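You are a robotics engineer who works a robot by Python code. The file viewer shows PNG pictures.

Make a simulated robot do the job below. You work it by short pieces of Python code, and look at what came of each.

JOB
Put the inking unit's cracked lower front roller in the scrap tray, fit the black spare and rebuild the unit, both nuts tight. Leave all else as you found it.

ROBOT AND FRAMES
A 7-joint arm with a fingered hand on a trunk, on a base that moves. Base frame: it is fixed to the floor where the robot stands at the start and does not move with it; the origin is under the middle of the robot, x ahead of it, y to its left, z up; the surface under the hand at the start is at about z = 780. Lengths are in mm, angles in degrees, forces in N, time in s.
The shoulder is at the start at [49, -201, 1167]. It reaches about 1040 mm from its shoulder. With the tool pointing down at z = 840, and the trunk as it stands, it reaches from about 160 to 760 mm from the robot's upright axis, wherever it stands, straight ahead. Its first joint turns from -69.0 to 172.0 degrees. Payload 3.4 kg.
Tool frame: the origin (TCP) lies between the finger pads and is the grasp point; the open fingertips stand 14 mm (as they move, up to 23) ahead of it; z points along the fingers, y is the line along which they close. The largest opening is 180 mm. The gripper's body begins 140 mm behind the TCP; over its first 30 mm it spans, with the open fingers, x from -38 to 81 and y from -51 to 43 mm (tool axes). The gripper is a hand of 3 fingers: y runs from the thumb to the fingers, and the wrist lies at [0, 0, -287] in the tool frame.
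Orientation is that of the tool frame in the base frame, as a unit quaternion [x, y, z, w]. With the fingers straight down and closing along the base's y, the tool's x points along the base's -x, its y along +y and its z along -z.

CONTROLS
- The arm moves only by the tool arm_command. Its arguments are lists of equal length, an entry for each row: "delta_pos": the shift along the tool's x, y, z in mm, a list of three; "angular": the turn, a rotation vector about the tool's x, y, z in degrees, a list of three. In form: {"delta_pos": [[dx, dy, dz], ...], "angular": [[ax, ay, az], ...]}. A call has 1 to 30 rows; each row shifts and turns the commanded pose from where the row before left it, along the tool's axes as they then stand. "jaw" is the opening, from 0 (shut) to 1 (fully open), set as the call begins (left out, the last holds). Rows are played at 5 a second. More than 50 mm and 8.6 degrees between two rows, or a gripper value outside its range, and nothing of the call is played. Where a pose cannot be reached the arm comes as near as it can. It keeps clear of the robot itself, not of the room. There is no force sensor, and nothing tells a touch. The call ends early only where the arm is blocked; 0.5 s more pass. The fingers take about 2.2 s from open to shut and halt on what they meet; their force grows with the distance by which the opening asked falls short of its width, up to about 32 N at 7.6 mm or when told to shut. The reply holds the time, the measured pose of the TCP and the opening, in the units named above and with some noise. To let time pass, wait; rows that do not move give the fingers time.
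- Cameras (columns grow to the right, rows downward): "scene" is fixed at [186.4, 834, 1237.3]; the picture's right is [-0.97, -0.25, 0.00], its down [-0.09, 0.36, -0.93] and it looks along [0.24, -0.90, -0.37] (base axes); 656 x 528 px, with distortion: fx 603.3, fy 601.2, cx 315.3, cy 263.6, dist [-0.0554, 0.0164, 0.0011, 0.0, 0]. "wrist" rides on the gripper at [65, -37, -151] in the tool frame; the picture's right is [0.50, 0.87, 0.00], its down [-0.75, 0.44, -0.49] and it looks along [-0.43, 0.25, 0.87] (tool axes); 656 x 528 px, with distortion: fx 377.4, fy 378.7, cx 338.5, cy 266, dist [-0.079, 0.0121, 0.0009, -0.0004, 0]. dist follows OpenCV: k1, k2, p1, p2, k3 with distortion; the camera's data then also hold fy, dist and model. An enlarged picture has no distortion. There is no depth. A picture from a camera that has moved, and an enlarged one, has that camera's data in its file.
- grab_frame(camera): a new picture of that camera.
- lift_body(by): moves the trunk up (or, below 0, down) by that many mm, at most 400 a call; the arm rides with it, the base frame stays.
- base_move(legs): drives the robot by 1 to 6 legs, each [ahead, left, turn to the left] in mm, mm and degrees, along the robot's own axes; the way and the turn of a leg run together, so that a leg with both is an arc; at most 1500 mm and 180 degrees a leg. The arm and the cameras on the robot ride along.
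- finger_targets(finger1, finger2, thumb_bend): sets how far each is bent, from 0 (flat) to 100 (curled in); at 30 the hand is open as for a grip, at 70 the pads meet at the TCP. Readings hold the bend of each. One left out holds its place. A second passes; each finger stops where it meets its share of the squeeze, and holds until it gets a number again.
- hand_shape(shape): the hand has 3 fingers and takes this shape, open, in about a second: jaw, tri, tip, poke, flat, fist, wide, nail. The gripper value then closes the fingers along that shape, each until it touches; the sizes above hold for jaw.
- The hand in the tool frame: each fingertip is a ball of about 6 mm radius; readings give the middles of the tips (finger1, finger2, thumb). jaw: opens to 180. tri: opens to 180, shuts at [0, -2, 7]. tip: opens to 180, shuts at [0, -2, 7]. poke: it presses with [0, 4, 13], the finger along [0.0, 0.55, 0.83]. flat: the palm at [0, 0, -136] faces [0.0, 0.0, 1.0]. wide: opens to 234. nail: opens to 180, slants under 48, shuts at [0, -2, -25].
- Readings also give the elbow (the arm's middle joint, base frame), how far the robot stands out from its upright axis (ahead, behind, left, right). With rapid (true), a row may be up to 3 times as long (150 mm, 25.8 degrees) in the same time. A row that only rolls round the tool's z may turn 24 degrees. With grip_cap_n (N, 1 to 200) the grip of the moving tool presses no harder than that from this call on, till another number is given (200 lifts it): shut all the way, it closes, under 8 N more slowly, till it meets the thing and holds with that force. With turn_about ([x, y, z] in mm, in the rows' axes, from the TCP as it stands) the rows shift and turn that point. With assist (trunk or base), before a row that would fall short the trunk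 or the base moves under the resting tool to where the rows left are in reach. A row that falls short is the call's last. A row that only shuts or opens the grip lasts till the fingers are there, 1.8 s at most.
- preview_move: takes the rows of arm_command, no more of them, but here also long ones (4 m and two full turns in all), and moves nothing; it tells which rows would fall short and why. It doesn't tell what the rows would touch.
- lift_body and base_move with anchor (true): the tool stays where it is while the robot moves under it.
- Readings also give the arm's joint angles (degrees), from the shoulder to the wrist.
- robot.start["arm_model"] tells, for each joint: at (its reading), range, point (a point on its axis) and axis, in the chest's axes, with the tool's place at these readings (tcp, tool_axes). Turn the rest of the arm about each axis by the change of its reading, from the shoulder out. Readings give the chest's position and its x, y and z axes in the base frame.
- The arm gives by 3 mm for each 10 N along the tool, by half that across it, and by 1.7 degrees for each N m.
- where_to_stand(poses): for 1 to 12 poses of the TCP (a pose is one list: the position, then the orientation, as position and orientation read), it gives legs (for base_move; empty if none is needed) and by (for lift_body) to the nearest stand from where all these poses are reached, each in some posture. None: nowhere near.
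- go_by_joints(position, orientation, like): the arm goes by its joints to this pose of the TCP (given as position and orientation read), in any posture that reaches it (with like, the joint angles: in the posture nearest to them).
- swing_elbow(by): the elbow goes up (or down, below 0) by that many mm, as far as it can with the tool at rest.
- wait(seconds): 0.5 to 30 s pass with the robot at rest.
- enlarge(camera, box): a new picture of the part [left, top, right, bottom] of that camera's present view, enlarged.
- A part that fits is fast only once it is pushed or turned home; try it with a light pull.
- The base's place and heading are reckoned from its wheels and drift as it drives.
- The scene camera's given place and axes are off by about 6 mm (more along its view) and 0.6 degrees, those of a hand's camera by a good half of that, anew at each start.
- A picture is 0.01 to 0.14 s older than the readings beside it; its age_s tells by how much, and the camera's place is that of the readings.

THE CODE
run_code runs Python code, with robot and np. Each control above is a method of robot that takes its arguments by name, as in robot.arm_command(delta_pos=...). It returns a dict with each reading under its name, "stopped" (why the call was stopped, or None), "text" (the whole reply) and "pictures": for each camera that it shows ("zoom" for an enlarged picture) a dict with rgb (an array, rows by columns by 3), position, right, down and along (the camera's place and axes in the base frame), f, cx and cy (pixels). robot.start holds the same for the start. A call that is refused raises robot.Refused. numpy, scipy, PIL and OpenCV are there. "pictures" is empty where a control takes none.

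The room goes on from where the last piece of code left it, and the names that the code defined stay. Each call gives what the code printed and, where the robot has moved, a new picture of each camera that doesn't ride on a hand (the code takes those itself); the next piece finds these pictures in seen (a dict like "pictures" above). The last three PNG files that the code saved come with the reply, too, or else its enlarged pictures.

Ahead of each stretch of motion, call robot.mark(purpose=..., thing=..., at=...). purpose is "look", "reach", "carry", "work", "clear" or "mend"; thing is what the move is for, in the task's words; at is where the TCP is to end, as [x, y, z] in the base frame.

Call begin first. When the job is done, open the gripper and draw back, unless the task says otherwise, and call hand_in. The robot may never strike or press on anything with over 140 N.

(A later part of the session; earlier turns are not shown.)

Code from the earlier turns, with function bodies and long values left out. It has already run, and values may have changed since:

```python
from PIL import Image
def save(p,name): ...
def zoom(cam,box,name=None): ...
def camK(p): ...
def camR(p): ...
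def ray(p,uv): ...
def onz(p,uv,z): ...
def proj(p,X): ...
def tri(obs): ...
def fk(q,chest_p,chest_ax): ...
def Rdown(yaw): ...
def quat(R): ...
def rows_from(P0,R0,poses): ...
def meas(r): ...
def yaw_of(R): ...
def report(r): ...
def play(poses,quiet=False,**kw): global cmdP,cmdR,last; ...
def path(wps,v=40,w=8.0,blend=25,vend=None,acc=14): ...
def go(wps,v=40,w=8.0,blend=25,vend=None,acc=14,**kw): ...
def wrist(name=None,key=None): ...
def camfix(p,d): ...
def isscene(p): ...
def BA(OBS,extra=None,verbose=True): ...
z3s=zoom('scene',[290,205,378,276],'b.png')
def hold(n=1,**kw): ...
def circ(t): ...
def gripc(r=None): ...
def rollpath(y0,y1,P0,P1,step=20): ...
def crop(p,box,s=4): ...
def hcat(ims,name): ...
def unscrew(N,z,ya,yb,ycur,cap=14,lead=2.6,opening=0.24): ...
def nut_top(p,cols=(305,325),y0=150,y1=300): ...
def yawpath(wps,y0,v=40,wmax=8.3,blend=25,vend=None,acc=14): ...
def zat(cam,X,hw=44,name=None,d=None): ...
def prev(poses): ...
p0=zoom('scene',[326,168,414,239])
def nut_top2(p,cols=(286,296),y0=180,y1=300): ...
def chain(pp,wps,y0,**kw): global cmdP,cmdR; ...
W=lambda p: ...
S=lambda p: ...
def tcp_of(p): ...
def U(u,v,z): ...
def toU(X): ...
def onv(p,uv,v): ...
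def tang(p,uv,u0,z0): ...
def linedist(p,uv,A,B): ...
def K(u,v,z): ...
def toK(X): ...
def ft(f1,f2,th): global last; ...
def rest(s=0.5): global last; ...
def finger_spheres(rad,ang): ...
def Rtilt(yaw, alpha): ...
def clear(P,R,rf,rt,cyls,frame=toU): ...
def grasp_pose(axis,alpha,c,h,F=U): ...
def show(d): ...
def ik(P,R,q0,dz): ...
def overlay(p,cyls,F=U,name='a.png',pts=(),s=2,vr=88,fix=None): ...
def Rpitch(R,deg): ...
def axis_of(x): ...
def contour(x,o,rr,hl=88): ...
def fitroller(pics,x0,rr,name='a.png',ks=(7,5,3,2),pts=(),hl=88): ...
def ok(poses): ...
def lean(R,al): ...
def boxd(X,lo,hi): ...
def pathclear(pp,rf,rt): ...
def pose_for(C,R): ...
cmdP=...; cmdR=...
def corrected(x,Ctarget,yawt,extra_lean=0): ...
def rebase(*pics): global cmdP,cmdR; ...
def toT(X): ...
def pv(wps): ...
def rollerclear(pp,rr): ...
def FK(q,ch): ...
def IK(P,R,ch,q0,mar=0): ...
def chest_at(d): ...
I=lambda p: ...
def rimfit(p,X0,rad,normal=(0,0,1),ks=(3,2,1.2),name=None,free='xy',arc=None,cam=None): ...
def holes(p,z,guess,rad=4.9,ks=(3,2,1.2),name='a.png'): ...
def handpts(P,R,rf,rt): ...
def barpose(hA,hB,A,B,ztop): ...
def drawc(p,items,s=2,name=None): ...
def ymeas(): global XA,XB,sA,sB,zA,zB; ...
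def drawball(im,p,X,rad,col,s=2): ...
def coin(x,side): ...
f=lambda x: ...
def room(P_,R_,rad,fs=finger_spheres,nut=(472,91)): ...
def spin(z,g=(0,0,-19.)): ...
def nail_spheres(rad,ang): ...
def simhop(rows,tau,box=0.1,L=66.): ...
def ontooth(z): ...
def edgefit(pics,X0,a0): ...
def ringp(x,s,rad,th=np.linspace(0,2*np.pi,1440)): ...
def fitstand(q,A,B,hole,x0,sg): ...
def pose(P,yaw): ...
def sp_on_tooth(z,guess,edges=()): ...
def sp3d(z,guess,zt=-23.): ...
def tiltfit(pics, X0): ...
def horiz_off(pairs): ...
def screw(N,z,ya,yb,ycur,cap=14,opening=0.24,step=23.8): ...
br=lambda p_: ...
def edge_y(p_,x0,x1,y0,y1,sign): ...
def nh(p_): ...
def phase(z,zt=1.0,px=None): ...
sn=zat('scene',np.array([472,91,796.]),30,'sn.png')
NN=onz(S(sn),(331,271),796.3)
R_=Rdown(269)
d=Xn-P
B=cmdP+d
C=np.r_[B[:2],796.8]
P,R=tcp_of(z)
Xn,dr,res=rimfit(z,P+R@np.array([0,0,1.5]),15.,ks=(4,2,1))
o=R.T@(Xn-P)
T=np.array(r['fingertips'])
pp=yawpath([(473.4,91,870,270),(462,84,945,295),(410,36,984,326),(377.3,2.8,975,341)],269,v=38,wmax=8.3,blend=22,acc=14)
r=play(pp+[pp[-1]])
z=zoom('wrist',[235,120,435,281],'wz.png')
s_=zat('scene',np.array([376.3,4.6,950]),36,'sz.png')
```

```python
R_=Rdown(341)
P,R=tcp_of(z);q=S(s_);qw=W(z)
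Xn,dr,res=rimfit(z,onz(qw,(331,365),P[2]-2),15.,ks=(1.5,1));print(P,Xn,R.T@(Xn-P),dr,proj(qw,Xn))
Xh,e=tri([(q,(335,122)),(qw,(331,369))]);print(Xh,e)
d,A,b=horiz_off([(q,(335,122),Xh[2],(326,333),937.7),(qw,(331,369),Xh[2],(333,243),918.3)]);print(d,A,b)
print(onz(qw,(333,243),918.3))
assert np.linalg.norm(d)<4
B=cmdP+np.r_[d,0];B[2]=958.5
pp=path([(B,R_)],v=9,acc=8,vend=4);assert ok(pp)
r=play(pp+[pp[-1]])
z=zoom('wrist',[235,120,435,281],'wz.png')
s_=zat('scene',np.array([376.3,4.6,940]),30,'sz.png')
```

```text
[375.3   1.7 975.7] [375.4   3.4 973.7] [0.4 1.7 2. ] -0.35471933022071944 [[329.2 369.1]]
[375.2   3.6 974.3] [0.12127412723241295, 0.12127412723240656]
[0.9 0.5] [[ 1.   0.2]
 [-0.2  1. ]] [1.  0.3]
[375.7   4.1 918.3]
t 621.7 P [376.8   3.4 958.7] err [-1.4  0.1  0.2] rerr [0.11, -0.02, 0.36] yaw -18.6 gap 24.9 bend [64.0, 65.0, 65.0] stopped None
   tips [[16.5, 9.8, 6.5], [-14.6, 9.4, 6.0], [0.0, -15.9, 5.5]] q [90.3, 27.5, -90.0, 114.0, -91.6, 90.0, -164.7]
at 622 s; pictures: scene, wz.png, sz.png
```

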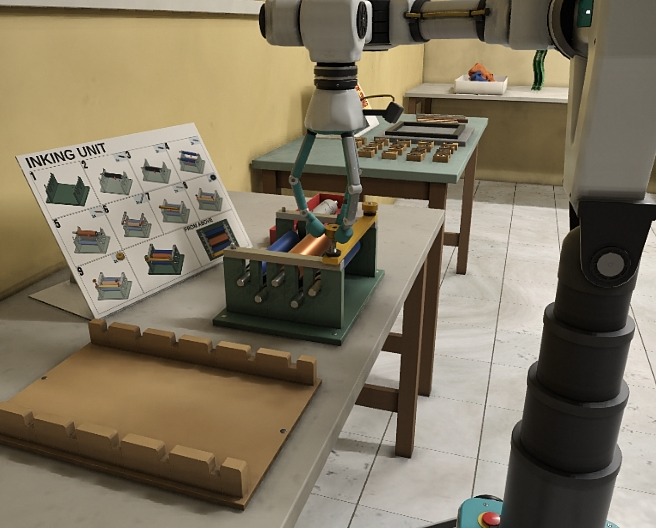

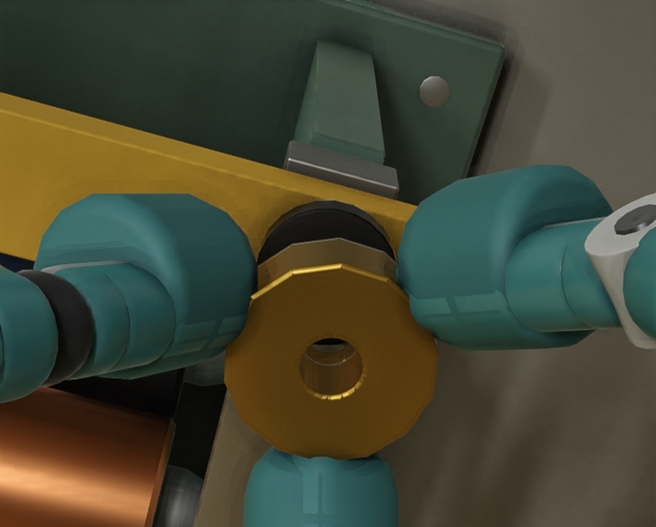

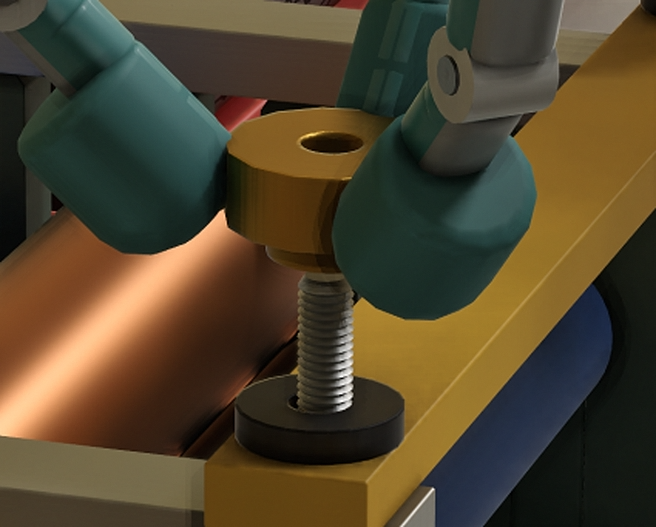

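```python
N=cmdP[:2]+np.array([0.2,-0.2])
r=play([(np.r_[N,zz],R_) for zz in (955,951,946.5,942.5,939.5,938.5)])
z=zoom('wrist',[235,120,435,281],'wz.png')
s_=zoom('scene',[290,205,378,276],'sz.png');print(nut_top(s_),nut_top(z3s));save(z3s,'z3s.png')
```

```text
t 623.1 P [376.6   3.2 940.7] err [-1.8  0.1  2.2] rerr [0.11, -0.02, 0.36] yaw -18.6 gap 25.0 bend [65.0, 65.0, 65.0] stopped None
   tips [[16.5, 9.8, 6.5], [-15.5, 8.6, 5.9], [0.4, -15.5, 6.6]] q [88.7, 27.5, -91.1, 113.8, -93.6, 88.8, -164.9]
224 277
at 623 s; pictures: scene, wz.png, sz.png, z3s.png
```

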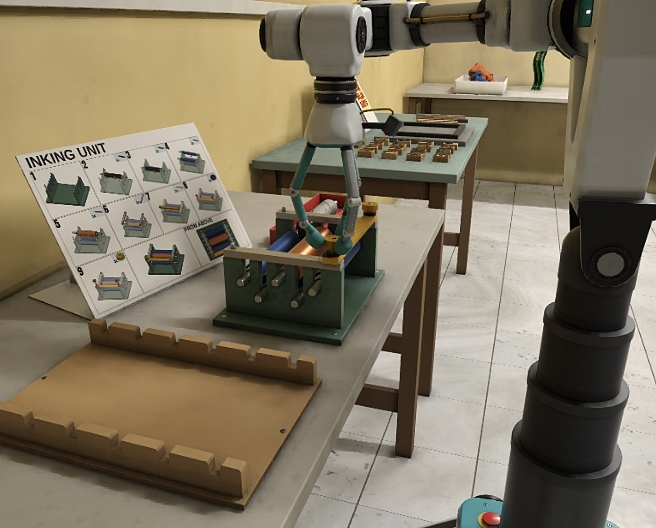

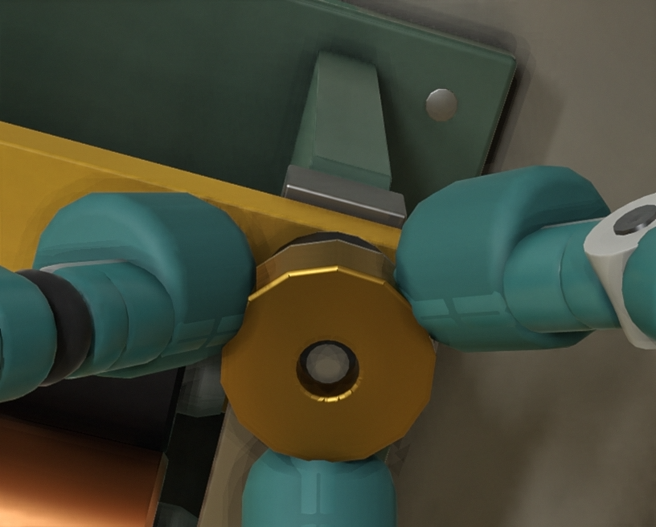

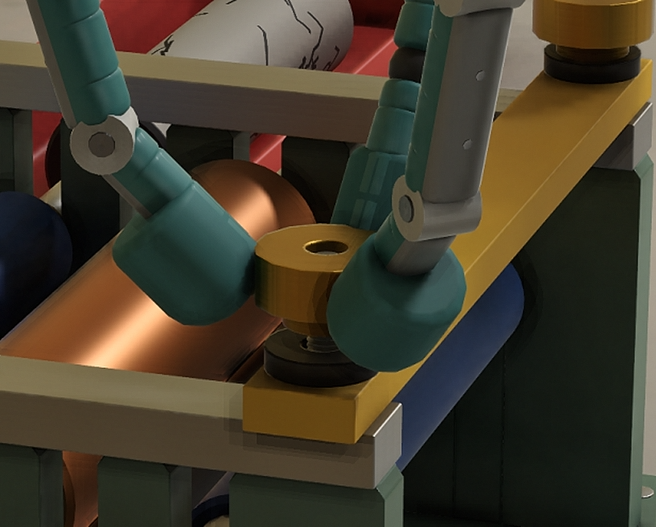

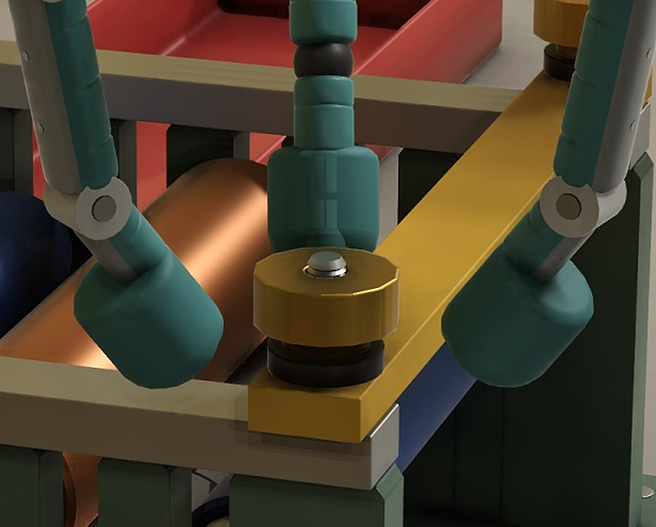

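```python
robot.mark(purpose='work',thing='near nut',at=[376.3,4.6,940.0])
pp=rollpath(341,13,np.r_[N,938.5],np.r_[N,937.5],23.5)
assert ok(pp)
r=play(pp)
z=zoom('wrist',[235,120,435,281],'wz.png')
s_=zoom('scene',[290,205,378,276],'sz.png');print(nut_top(s_))
```

```text
t 626.5 P [376.    3.4 937.6] err [-2.4  0.3  0.1] rerr [0.37, -0.19, 0.55] yaw 13.6 gap 24.9 bend [65.0, 65.0, 65.0] stopped None
   tips [[16.5, 10.1, 5.8], [-15.5, 8.6, 5.9], [0.4, -15.5, 6.6]] q [80.2, 27.4, -81.6, 114.0, -98.4, 96.7, 161.9]
245
at 626 s; pictures: scene, wz.png, sz.png
```

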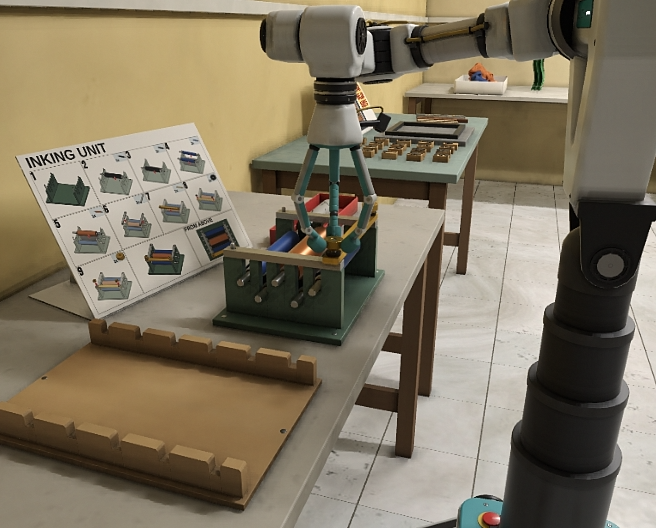

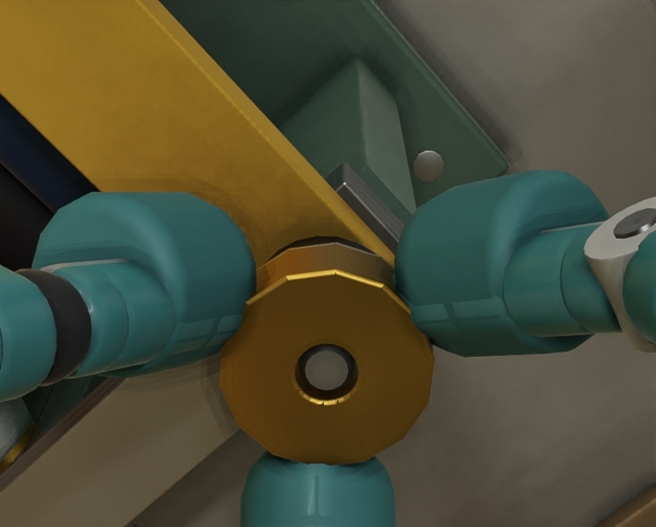

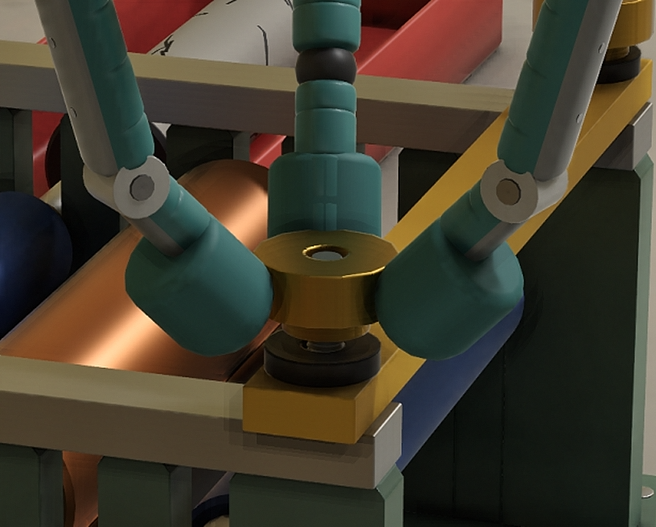

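```python
def nh1(p_): return edge_y(p_,318,334,225,256,1)
print(nh1(s_),nh1(z3s))
N=N+np.array([0.0,0.8])
r=screw(N,938.7,343,12,13)
s_=zoom('scene',[290,205,378,276],'sz0.png');print(nh1(s_))
assert r['stopped'] is None and 22<r['finger_gap']<29
r=screw(N,937.6,343,12,12)
z=zoom('wrist',[235,120,435,281],'wz.png')
s_=zoom('scene',[290,205,378,276],'sz.png');print(nh1(s_))
```

```text
251.12 251.12
t 635.1 P [377.1   5.8 937.4] err [-1.3  1.9  0. ] rerr [0.0, 0.0, 0.52] yaw 12.5 gap 27.0 bend [65.0, 65.0, 64.0] stopped None
   tips [[15.9, 8.5, 6.0], [-15.1, 8.9, 7.2], [-1.0, -17.7, 5.9]] q [80.0, 26.8, -81.9, 113.7, -98.7, 96.8, 163.2]
248.94
t 644.1 P [377.7   4.8 936.1] err [-0.7  0.9 -0.2] rerr [0.0, 0.0, 0.52] yaw 12.5 gap 26.3 bend [65.0, 65.0, 64.0] stopped None
   tips [[16.0, 8.8, 6.9], [-14.9, 8.8, 7.2], [0.3, -17.2, 6.7]] q [79.4, 26.9, -81.2, 113.8, -99.0, 97.3, 162.9]
251.14
at 644 s; pictures: scene, sz0.png, wz.png, sz.png
```

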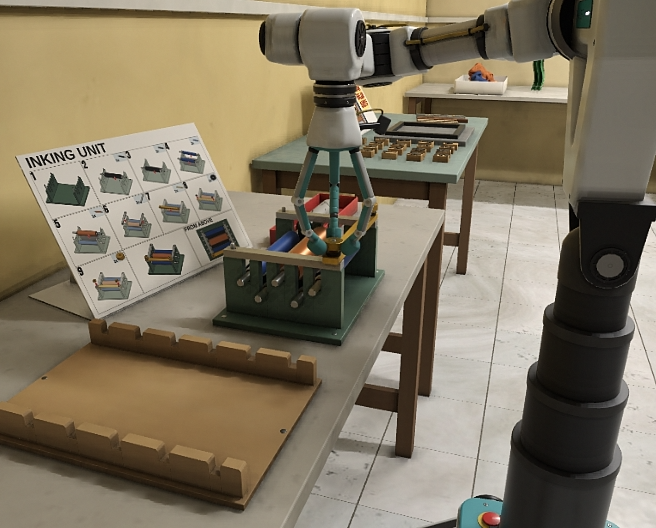

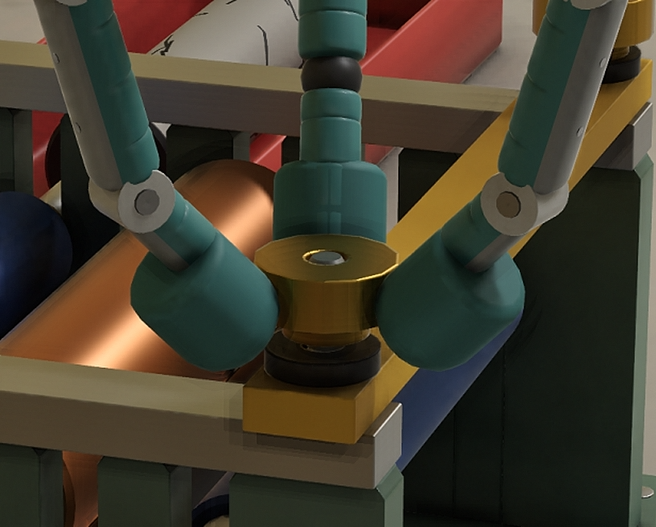

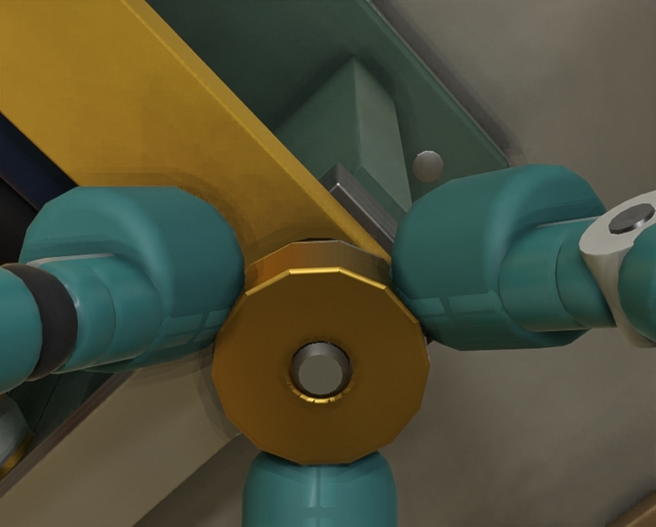

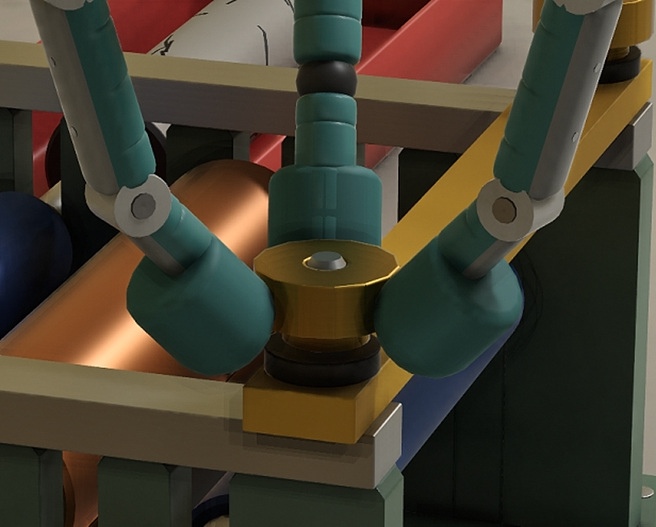

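```python
r=screw(N,937.0,343,12,12)
z=zoom('wrist',[235,120,435,281],'wz.png');ph=phase(z);print(ph)
s_=zoom('scene',[290,205,378,276],'sz.png')
nb=lambda p_:edge_y(p_,296,304,236,256,1)
print(nb(s_),nb(z3s))
```

```text
t 653.4 P [377.8   5.9 936.9] err [-0.6  2.   1.2] rerr [0.11, 0.01, 0.4] yaw 12.4 gap 27.4 bend [65.0, 65.0, 63.0] stopped None
   tips [[15.2, 9.1, 7.1], [-13.9, 8.6, 6.6], [0.0, -18.6, 6.3]] q [79.6, 26.9, -81.3, 113.7, -98.8, 97.2, 163.1]
(14, np.float64(0.04), np.float64(12.2))
245.23 247.45
at 653 s; pictures: scene, wz.png, sz.png
```

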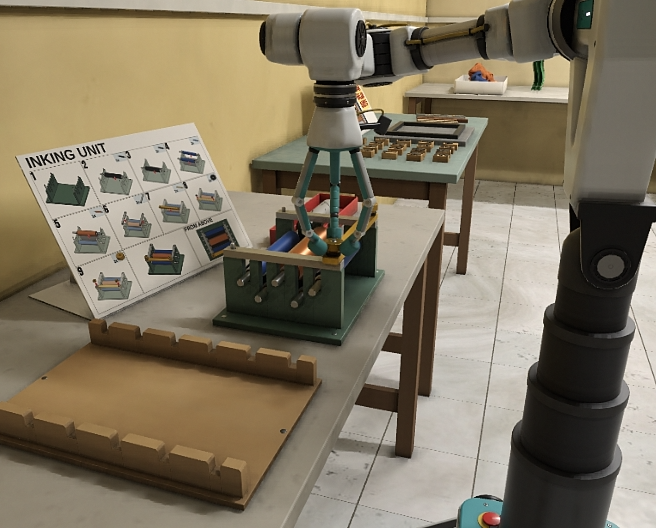

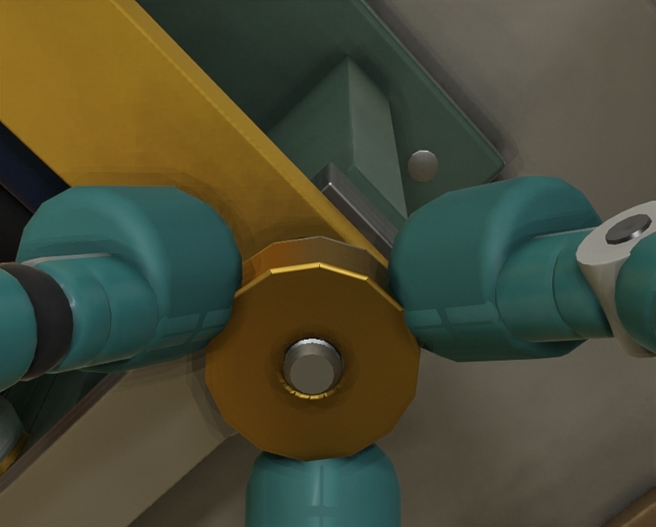

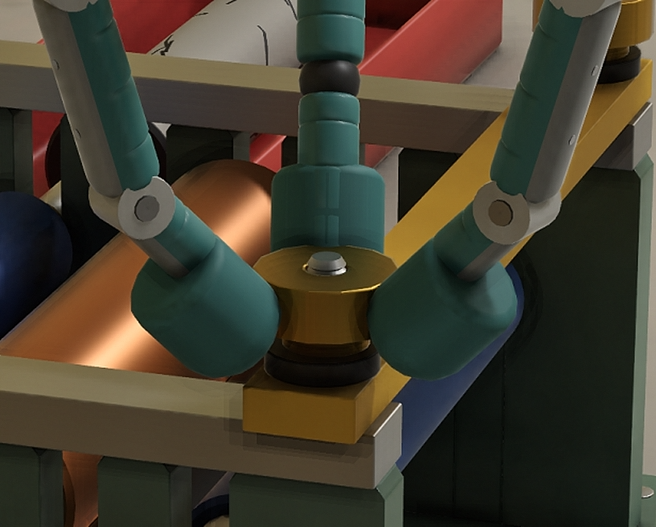

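```python
P_=np.r_[N+np.array([-0.4,-0.4]),936.5]
play([(cmdP,cmdR)]+rollpath(12,343,cmdP,np.r_[cmdP[:2],936.5],23.8),jaw=0.24,quiet=True)
P_=cmdP.copy()
pp=[(cmdP,cmdR)]+rollpath(343,201,P_,P_-[0,0,0.5],23.8)+rollpath(201,96,P_-[0,0,0.5],P_-[0,0,0.8],15)
r=play(pp,jaw=0.0,grip_cap_n=200)
T=np.array(r['fingertips']);print(np.degrees(np.arctan2(T[:,1],T[:,0]))-[30,150,-90])
z=zoom('wrist',[235,120,435,281],'wz.png');ph=phase(z);print(ph,'if followed',(12.2-247)%(360/14))
s_=zoom('scene',[290,205,378,276],'sz.png');print(nb(s_))
```

```text
t 661.7 P [375.1   7.4 935.5] err [-3.3  3.5 -0.2] rerr [0.17, -0.15, 0.32] yaw 96.3 gap 27.0 bend [65.0, 67.0, 64.0] stopped None
   tips [[17.8, 5.6, 6.0], [-8.7, 12.6, 6.1], [-0.1, -17.8, 5.8]] q [83.4, 27.1, -85.8, 113.8, -96.8, 93.3, 79.8]
[-12.5 -25.4  -0.3]
(14, np.float64(0.072), np.float64(16.1)) if followed 22.34285714285714
248.54
at 662 s; pictures: scene, wz.png, sz.png
```

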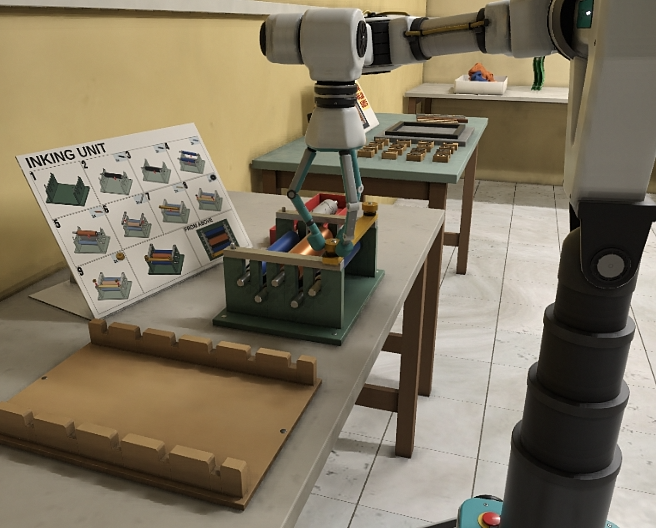

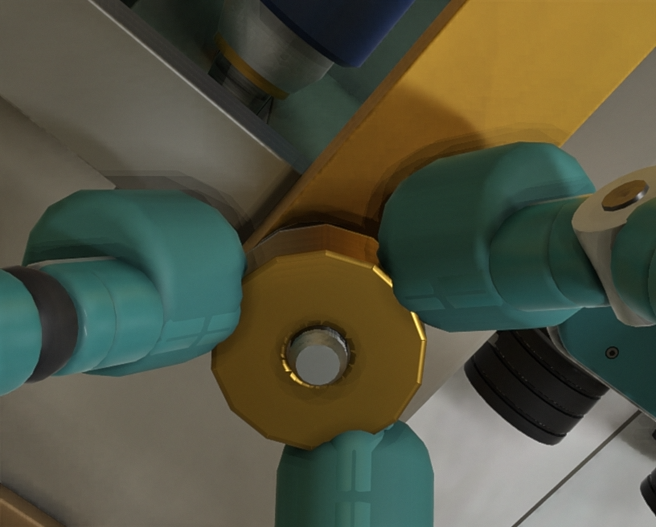

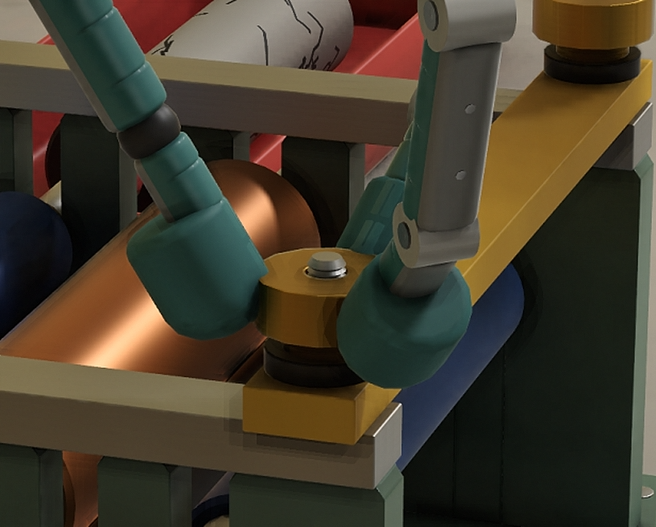

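```python
r=play(rollpath(96,70,cmdP,cmdP,13))
T=np.array(r['fingertips']);print(np.degrees(np.arctan2(T[:,1],T[:,0]))-[30,150,-90])
z=zoom('wrist',[235,120,435,281],'wz.png');ph2=phase(z);print(ph2,'if followed',(16.1-26)%(360/14))
s_=zoom('scene',[290,205,378,276],'sz.png');print(nb(s_))
```

```text
t 662.7 P [375.5   7.  934.4] err [-2.9  3.1 -1.3] rerr [0.0, 0.0, 0.88] yaw 70.9 gap 27.0 bend [65.0, 67.0, 64.0] stopped None
   tips [[16.3, 5.4, 6.0], [-8.7, 12.6, 6.1], [-0.1, -17.8, 5.8]] q [82.2, 27.1, -84.5, 113.7, -97.4, 94.5, 105.1]
[-11.7 -25.4  -0.3]
(14, np.float64(0.044), np.float64(18.9)) if followed 15.814285714285717
248.63
at 663 s; pictures: scene, wz.png, sz.png
```

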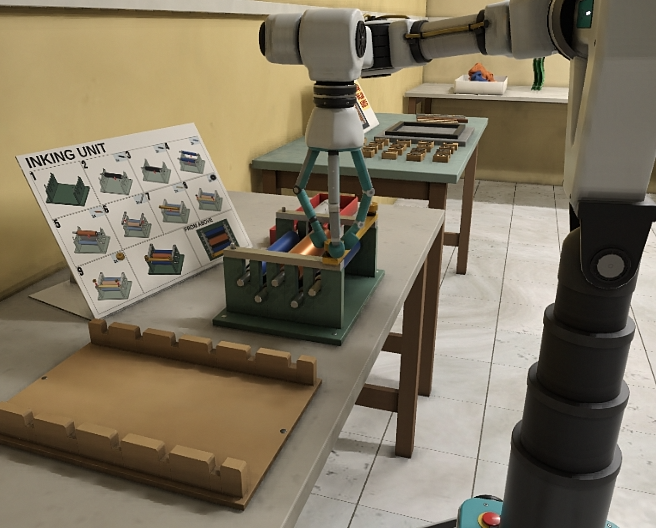

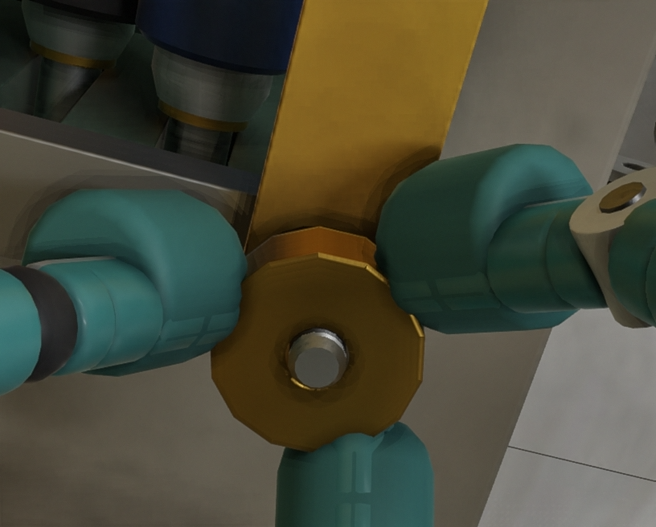

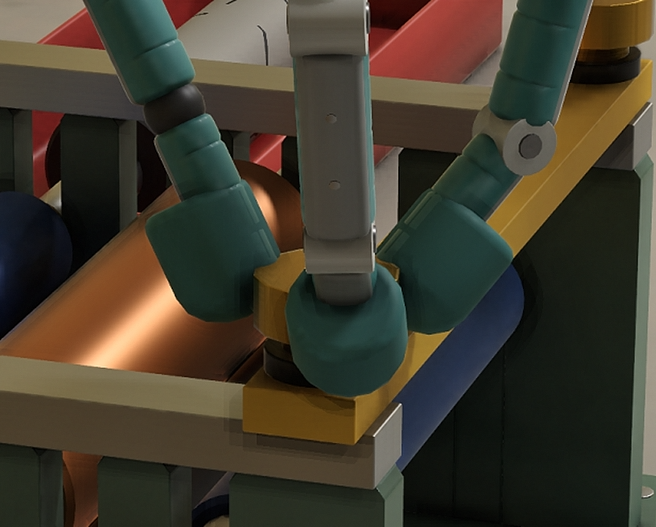

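```python
r=play(rollpath(70,57,cmdP,cmdP,13))
T=np.array(r['fingertips']);print(np.degrees(np.arctan2(T[:,1],T[:,0]))-[30,150,-90])
z=zoom('wrist',[235,120,435,281],'wz.png');ph3=phase(z);print(ph3,'if followed',(18.9-13)%(360/14))
```

```text
t 663.5 P [375.9   7.2 934.3] err [-2.5  3.3 -1.4] rerr [0.26, 0.01, 1.05] yaw 58.1 gap 26.9 bend [65.0, 67.0, 64.0] stopped None
   tips [[16.7, 8.0, 6.0], [-8.7, 12.6, 6.1], [-0.1, -17.8, 5.8]] q [81.6, 27.2, -83.8, 113.8, -97.8, 94.8, 117.8]
[ -4.4 -25.4  -0.3]
(12, np.float64(0.029), np.float64(9.6)) if followed 5.899999999999999
at 664 s; pictures: scene, wz.png
```

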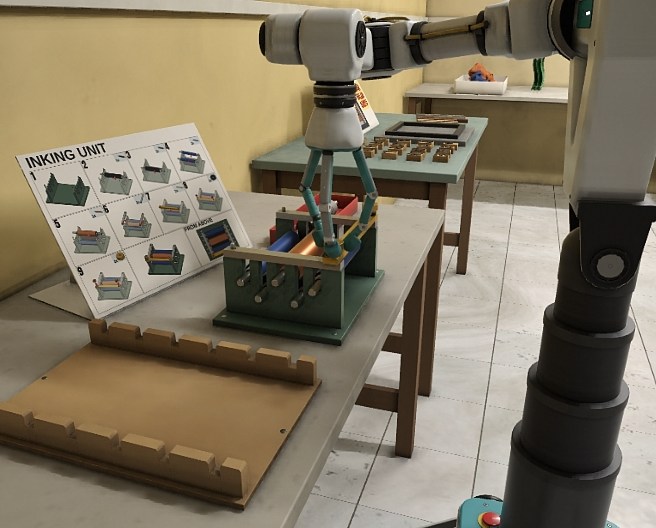

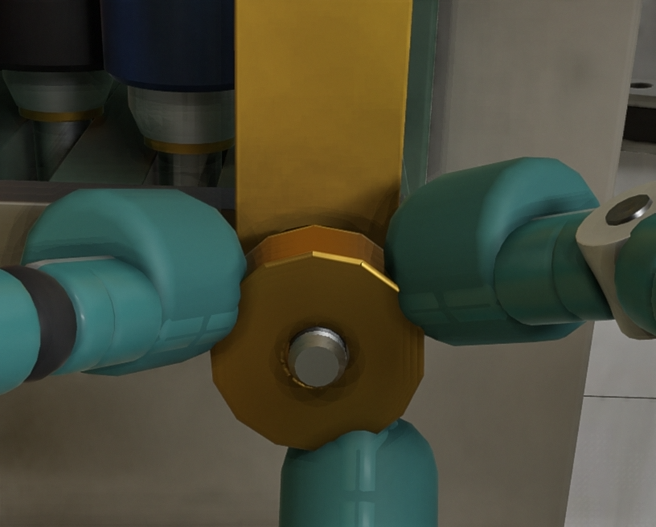

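```python
r=play(rollpath(57,39,cmdP,cmdP,9))
T=np.array(r['fingertips']);print(np.degrees(np.arctan2(T[:,1],T[:,0]))-[30,150,-90])
z=zoom('wrist',[235,120,435,281],'wz.png');ph4=phase(z);print(ph4,'if followed',(9.3-18)%(360/14))
s_=zoom('scene',[290,205,378,276],'sz.png');print(nb(s_))
```

```text
t 664.5 P [380.    6.6 936.2] err [1.6 2.7 0.5] rerr [0.22, -0.29, 1.24] yaw 40.2 gap 26.2 bend [64.0, 68.0, 64.0] stopped None
   tips [[18.9, 5.6, 6.1], [-4.1, 14.9, 4.9], [-0.6, -17.1, 4.9]] q [80.8, 27.0, -82.8, 113.8, -98.5, 95.8, 135.5]
[-13.5 -44.6  -2. ]
(14, np.float64(0.055), np.float64(7.5)) if followed 17.014285714285716
241.15
at 665 s; pictures: scene, wz.png, sz.png
```

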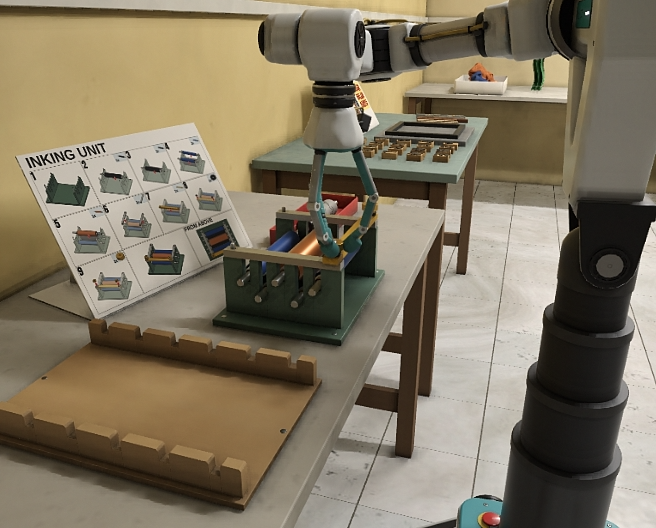

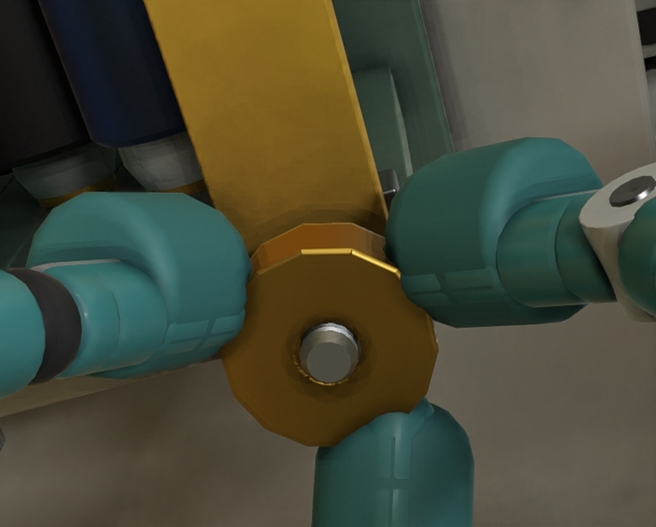

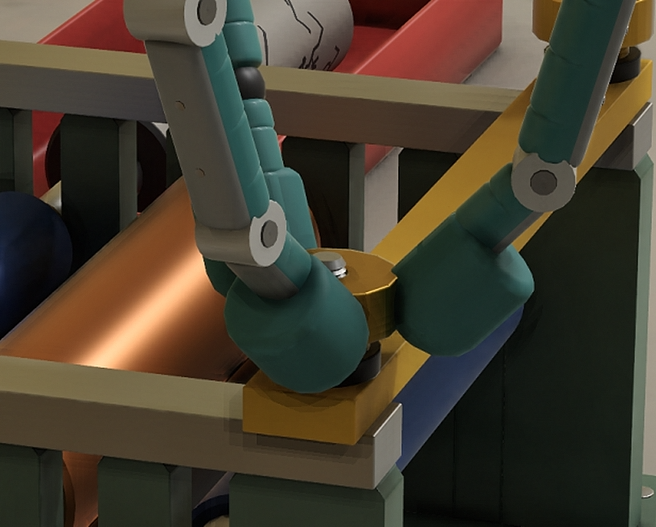

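```python
r=play([(cmdP+[0,0,3.0],cmdR)])
z=zoom('wrist',[235,120,435,281]);print(phase(z))
robot.mark(purpose='clear',thing='near nut',at=[376.0,4.0,1060.0])
r=hold(1,jaw=0.3)
z=zoom('wrist',[235,120,435,281],'wz.png');print(phase(z,zt=3.5))
pp=path([(np.r_[cmdP[:2],985.],cmdR),((420,-40,1065),cmdR)],v=36,blend=20,acc=14)
assert ok(pp)
r=play(pp,jaw=1.0)
sN=zoom('scene',[290,205,378,276],'sz.png');sF=zoom('scene',[326,168,414,239])
print(nb(sN),nb(z3s),nh(sF),nh(p0))
pw=wrist('w.png')
```

```text
t 665.3 P [380.    6.3 936.5] err [ 1.6  2.4 -2.2] rerr [0.08, -0.22, 0.99] yaw 40.0 gap 26.6 bend [64.0, 68.0, 64.0] stopped None
   tips [[17.3, 7.2, 7.6], [-4.6, 16.4, 4.9], [-0.6, -17.1, 4.9]] q [80.9, 27.1, -82.8, 113.9, -98.4, 95.8, 135.6]
(14, np.float64(0.055), np.float64(7.8))
t 666.7 P [377.2   4.7 940.5] err [-1.2  0.8  1.8] rerr [0.33, -0.25, 0.26] yaw 39.3 gap 55.0 bend [58.0, 58.0, 58.0] stopped None
   tips [[29.1, 16.8, 7.1], [-28.9, 16.9, 7.0], [0.0, -32.8, 7.3]] q [81.1, 27.1, -82.5, 113.9, -98.0, 96.1, 136.5]
(14, np.float64(0.068), np.float64(7.1))
t 668.4 P [ 418.9  -38.9 1064.9] err [-1.1  1.1 -0.1] rerr [0.4, -0.1, 0.26] yaw 39.3 gap 179.6 bend [30.0, 30.0, 30.0] stopped None
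   tips [[83.7, 47.5, 7.7], [-83.9, 47.9, 6.6], [-0.1, -96.7, 6.3]] q [94.0, 32.7, -78.2, 108.8, -84.1, 101.5, 127.6]
248.23 247.45 (np.float64(280.15), np.float64(323.64), np.float64(338.81), np.float64(359.0)) (np.float64(279.84), np.float64(323.25), np.float64(338.69), np.float64(358.98))
at 668 s; pictures: scene, wz.png, sz.png, w.png
```

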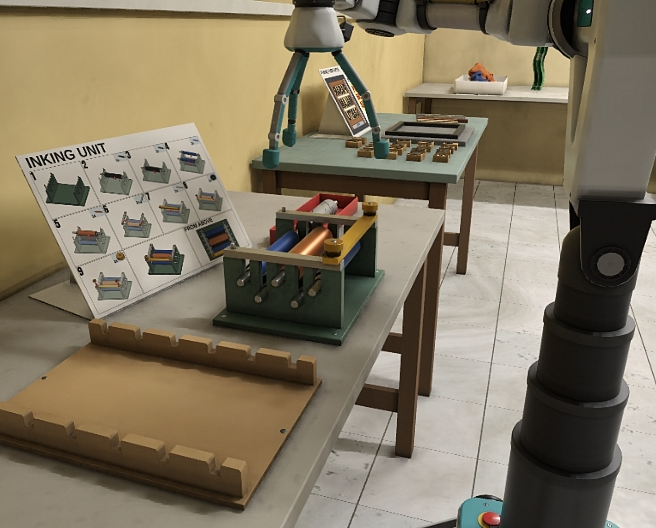

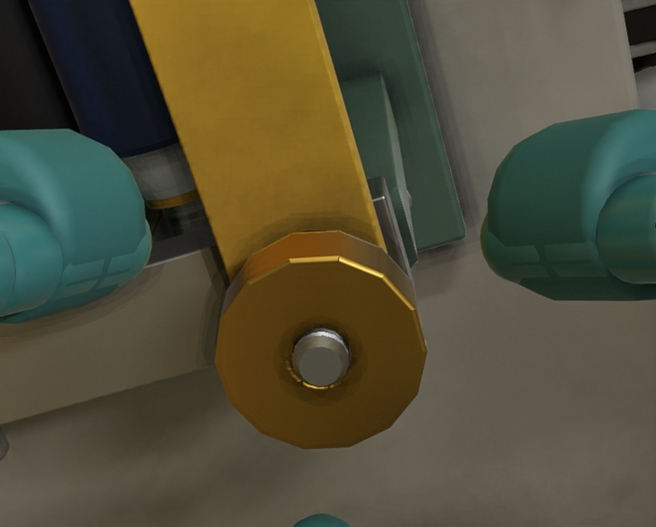

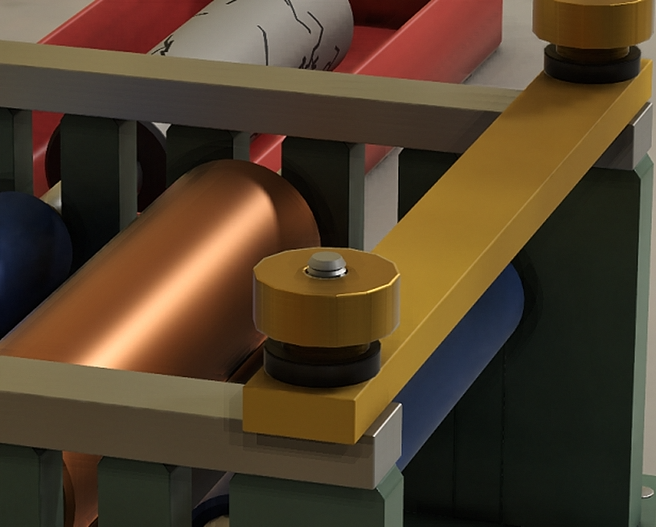

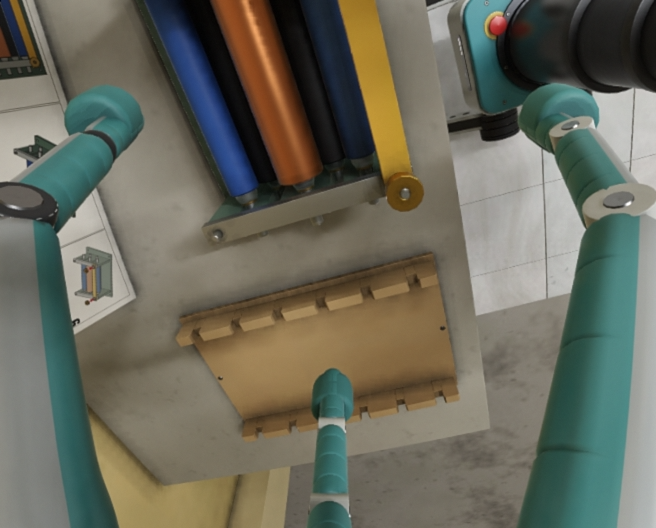

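```python
now=robot.grab_frame(camera='scene')['pictures']['scene'];st0=robot.start['pictures']['scene']
hcat([I(st0).crop((0,110,460,510)).resize((805,700),Image.BICUBIC),I(now).crop((0,110,460,510)).resize((805,700),Image.BICUBIC)],'cmp.png')
zu=zoom('scene',[205,185,405,346],'unit.png')
zs_=zoom('scene',[10,115,270,325],'sheet.png')
```

```text
at 668 s; pictures: cmp.png, unit.png, sheet.png
```

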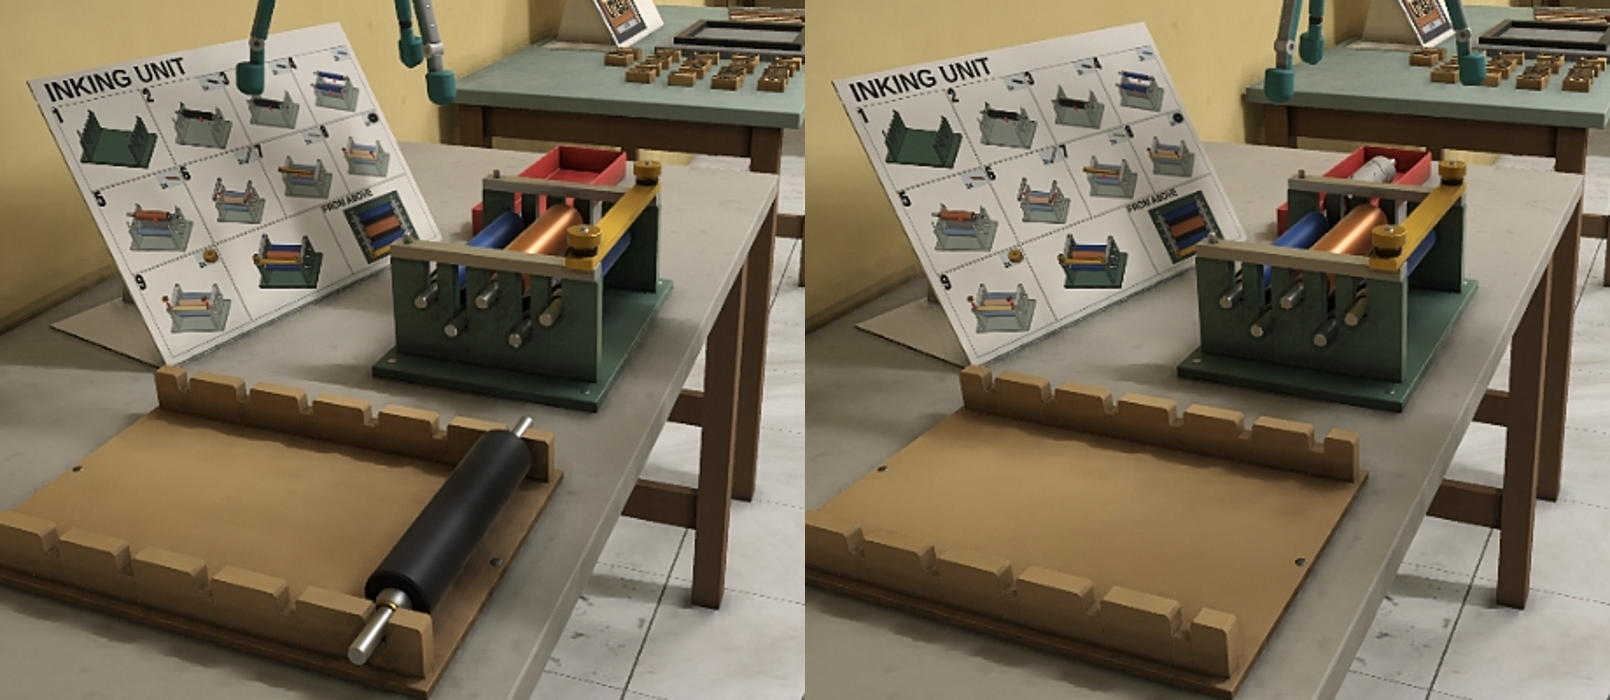

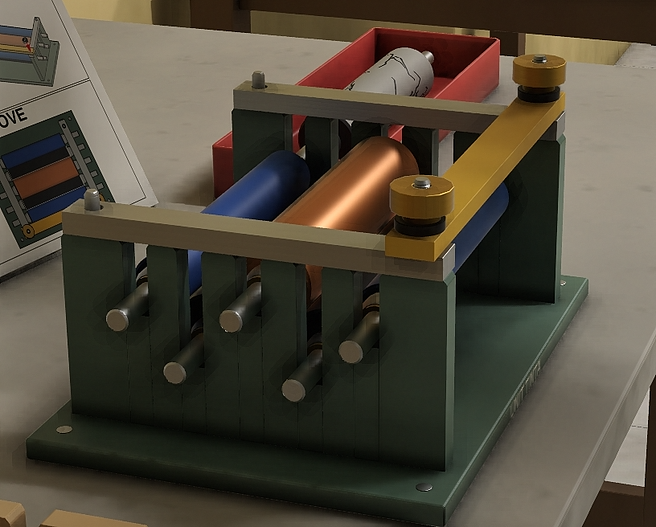

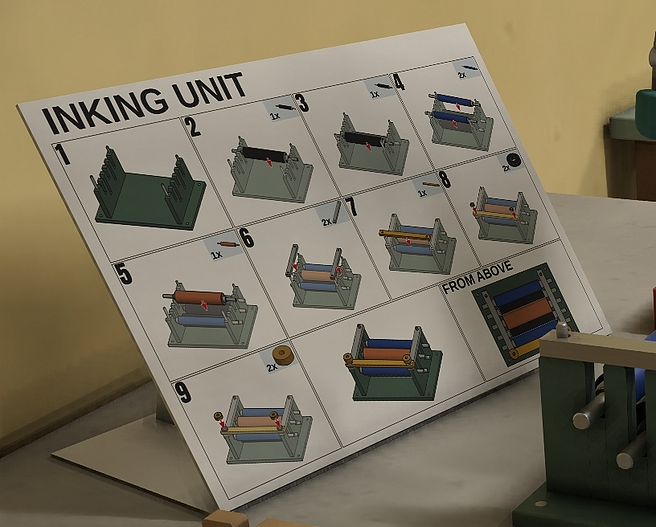

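Request:
hand_in()

```text
Handed in.
```

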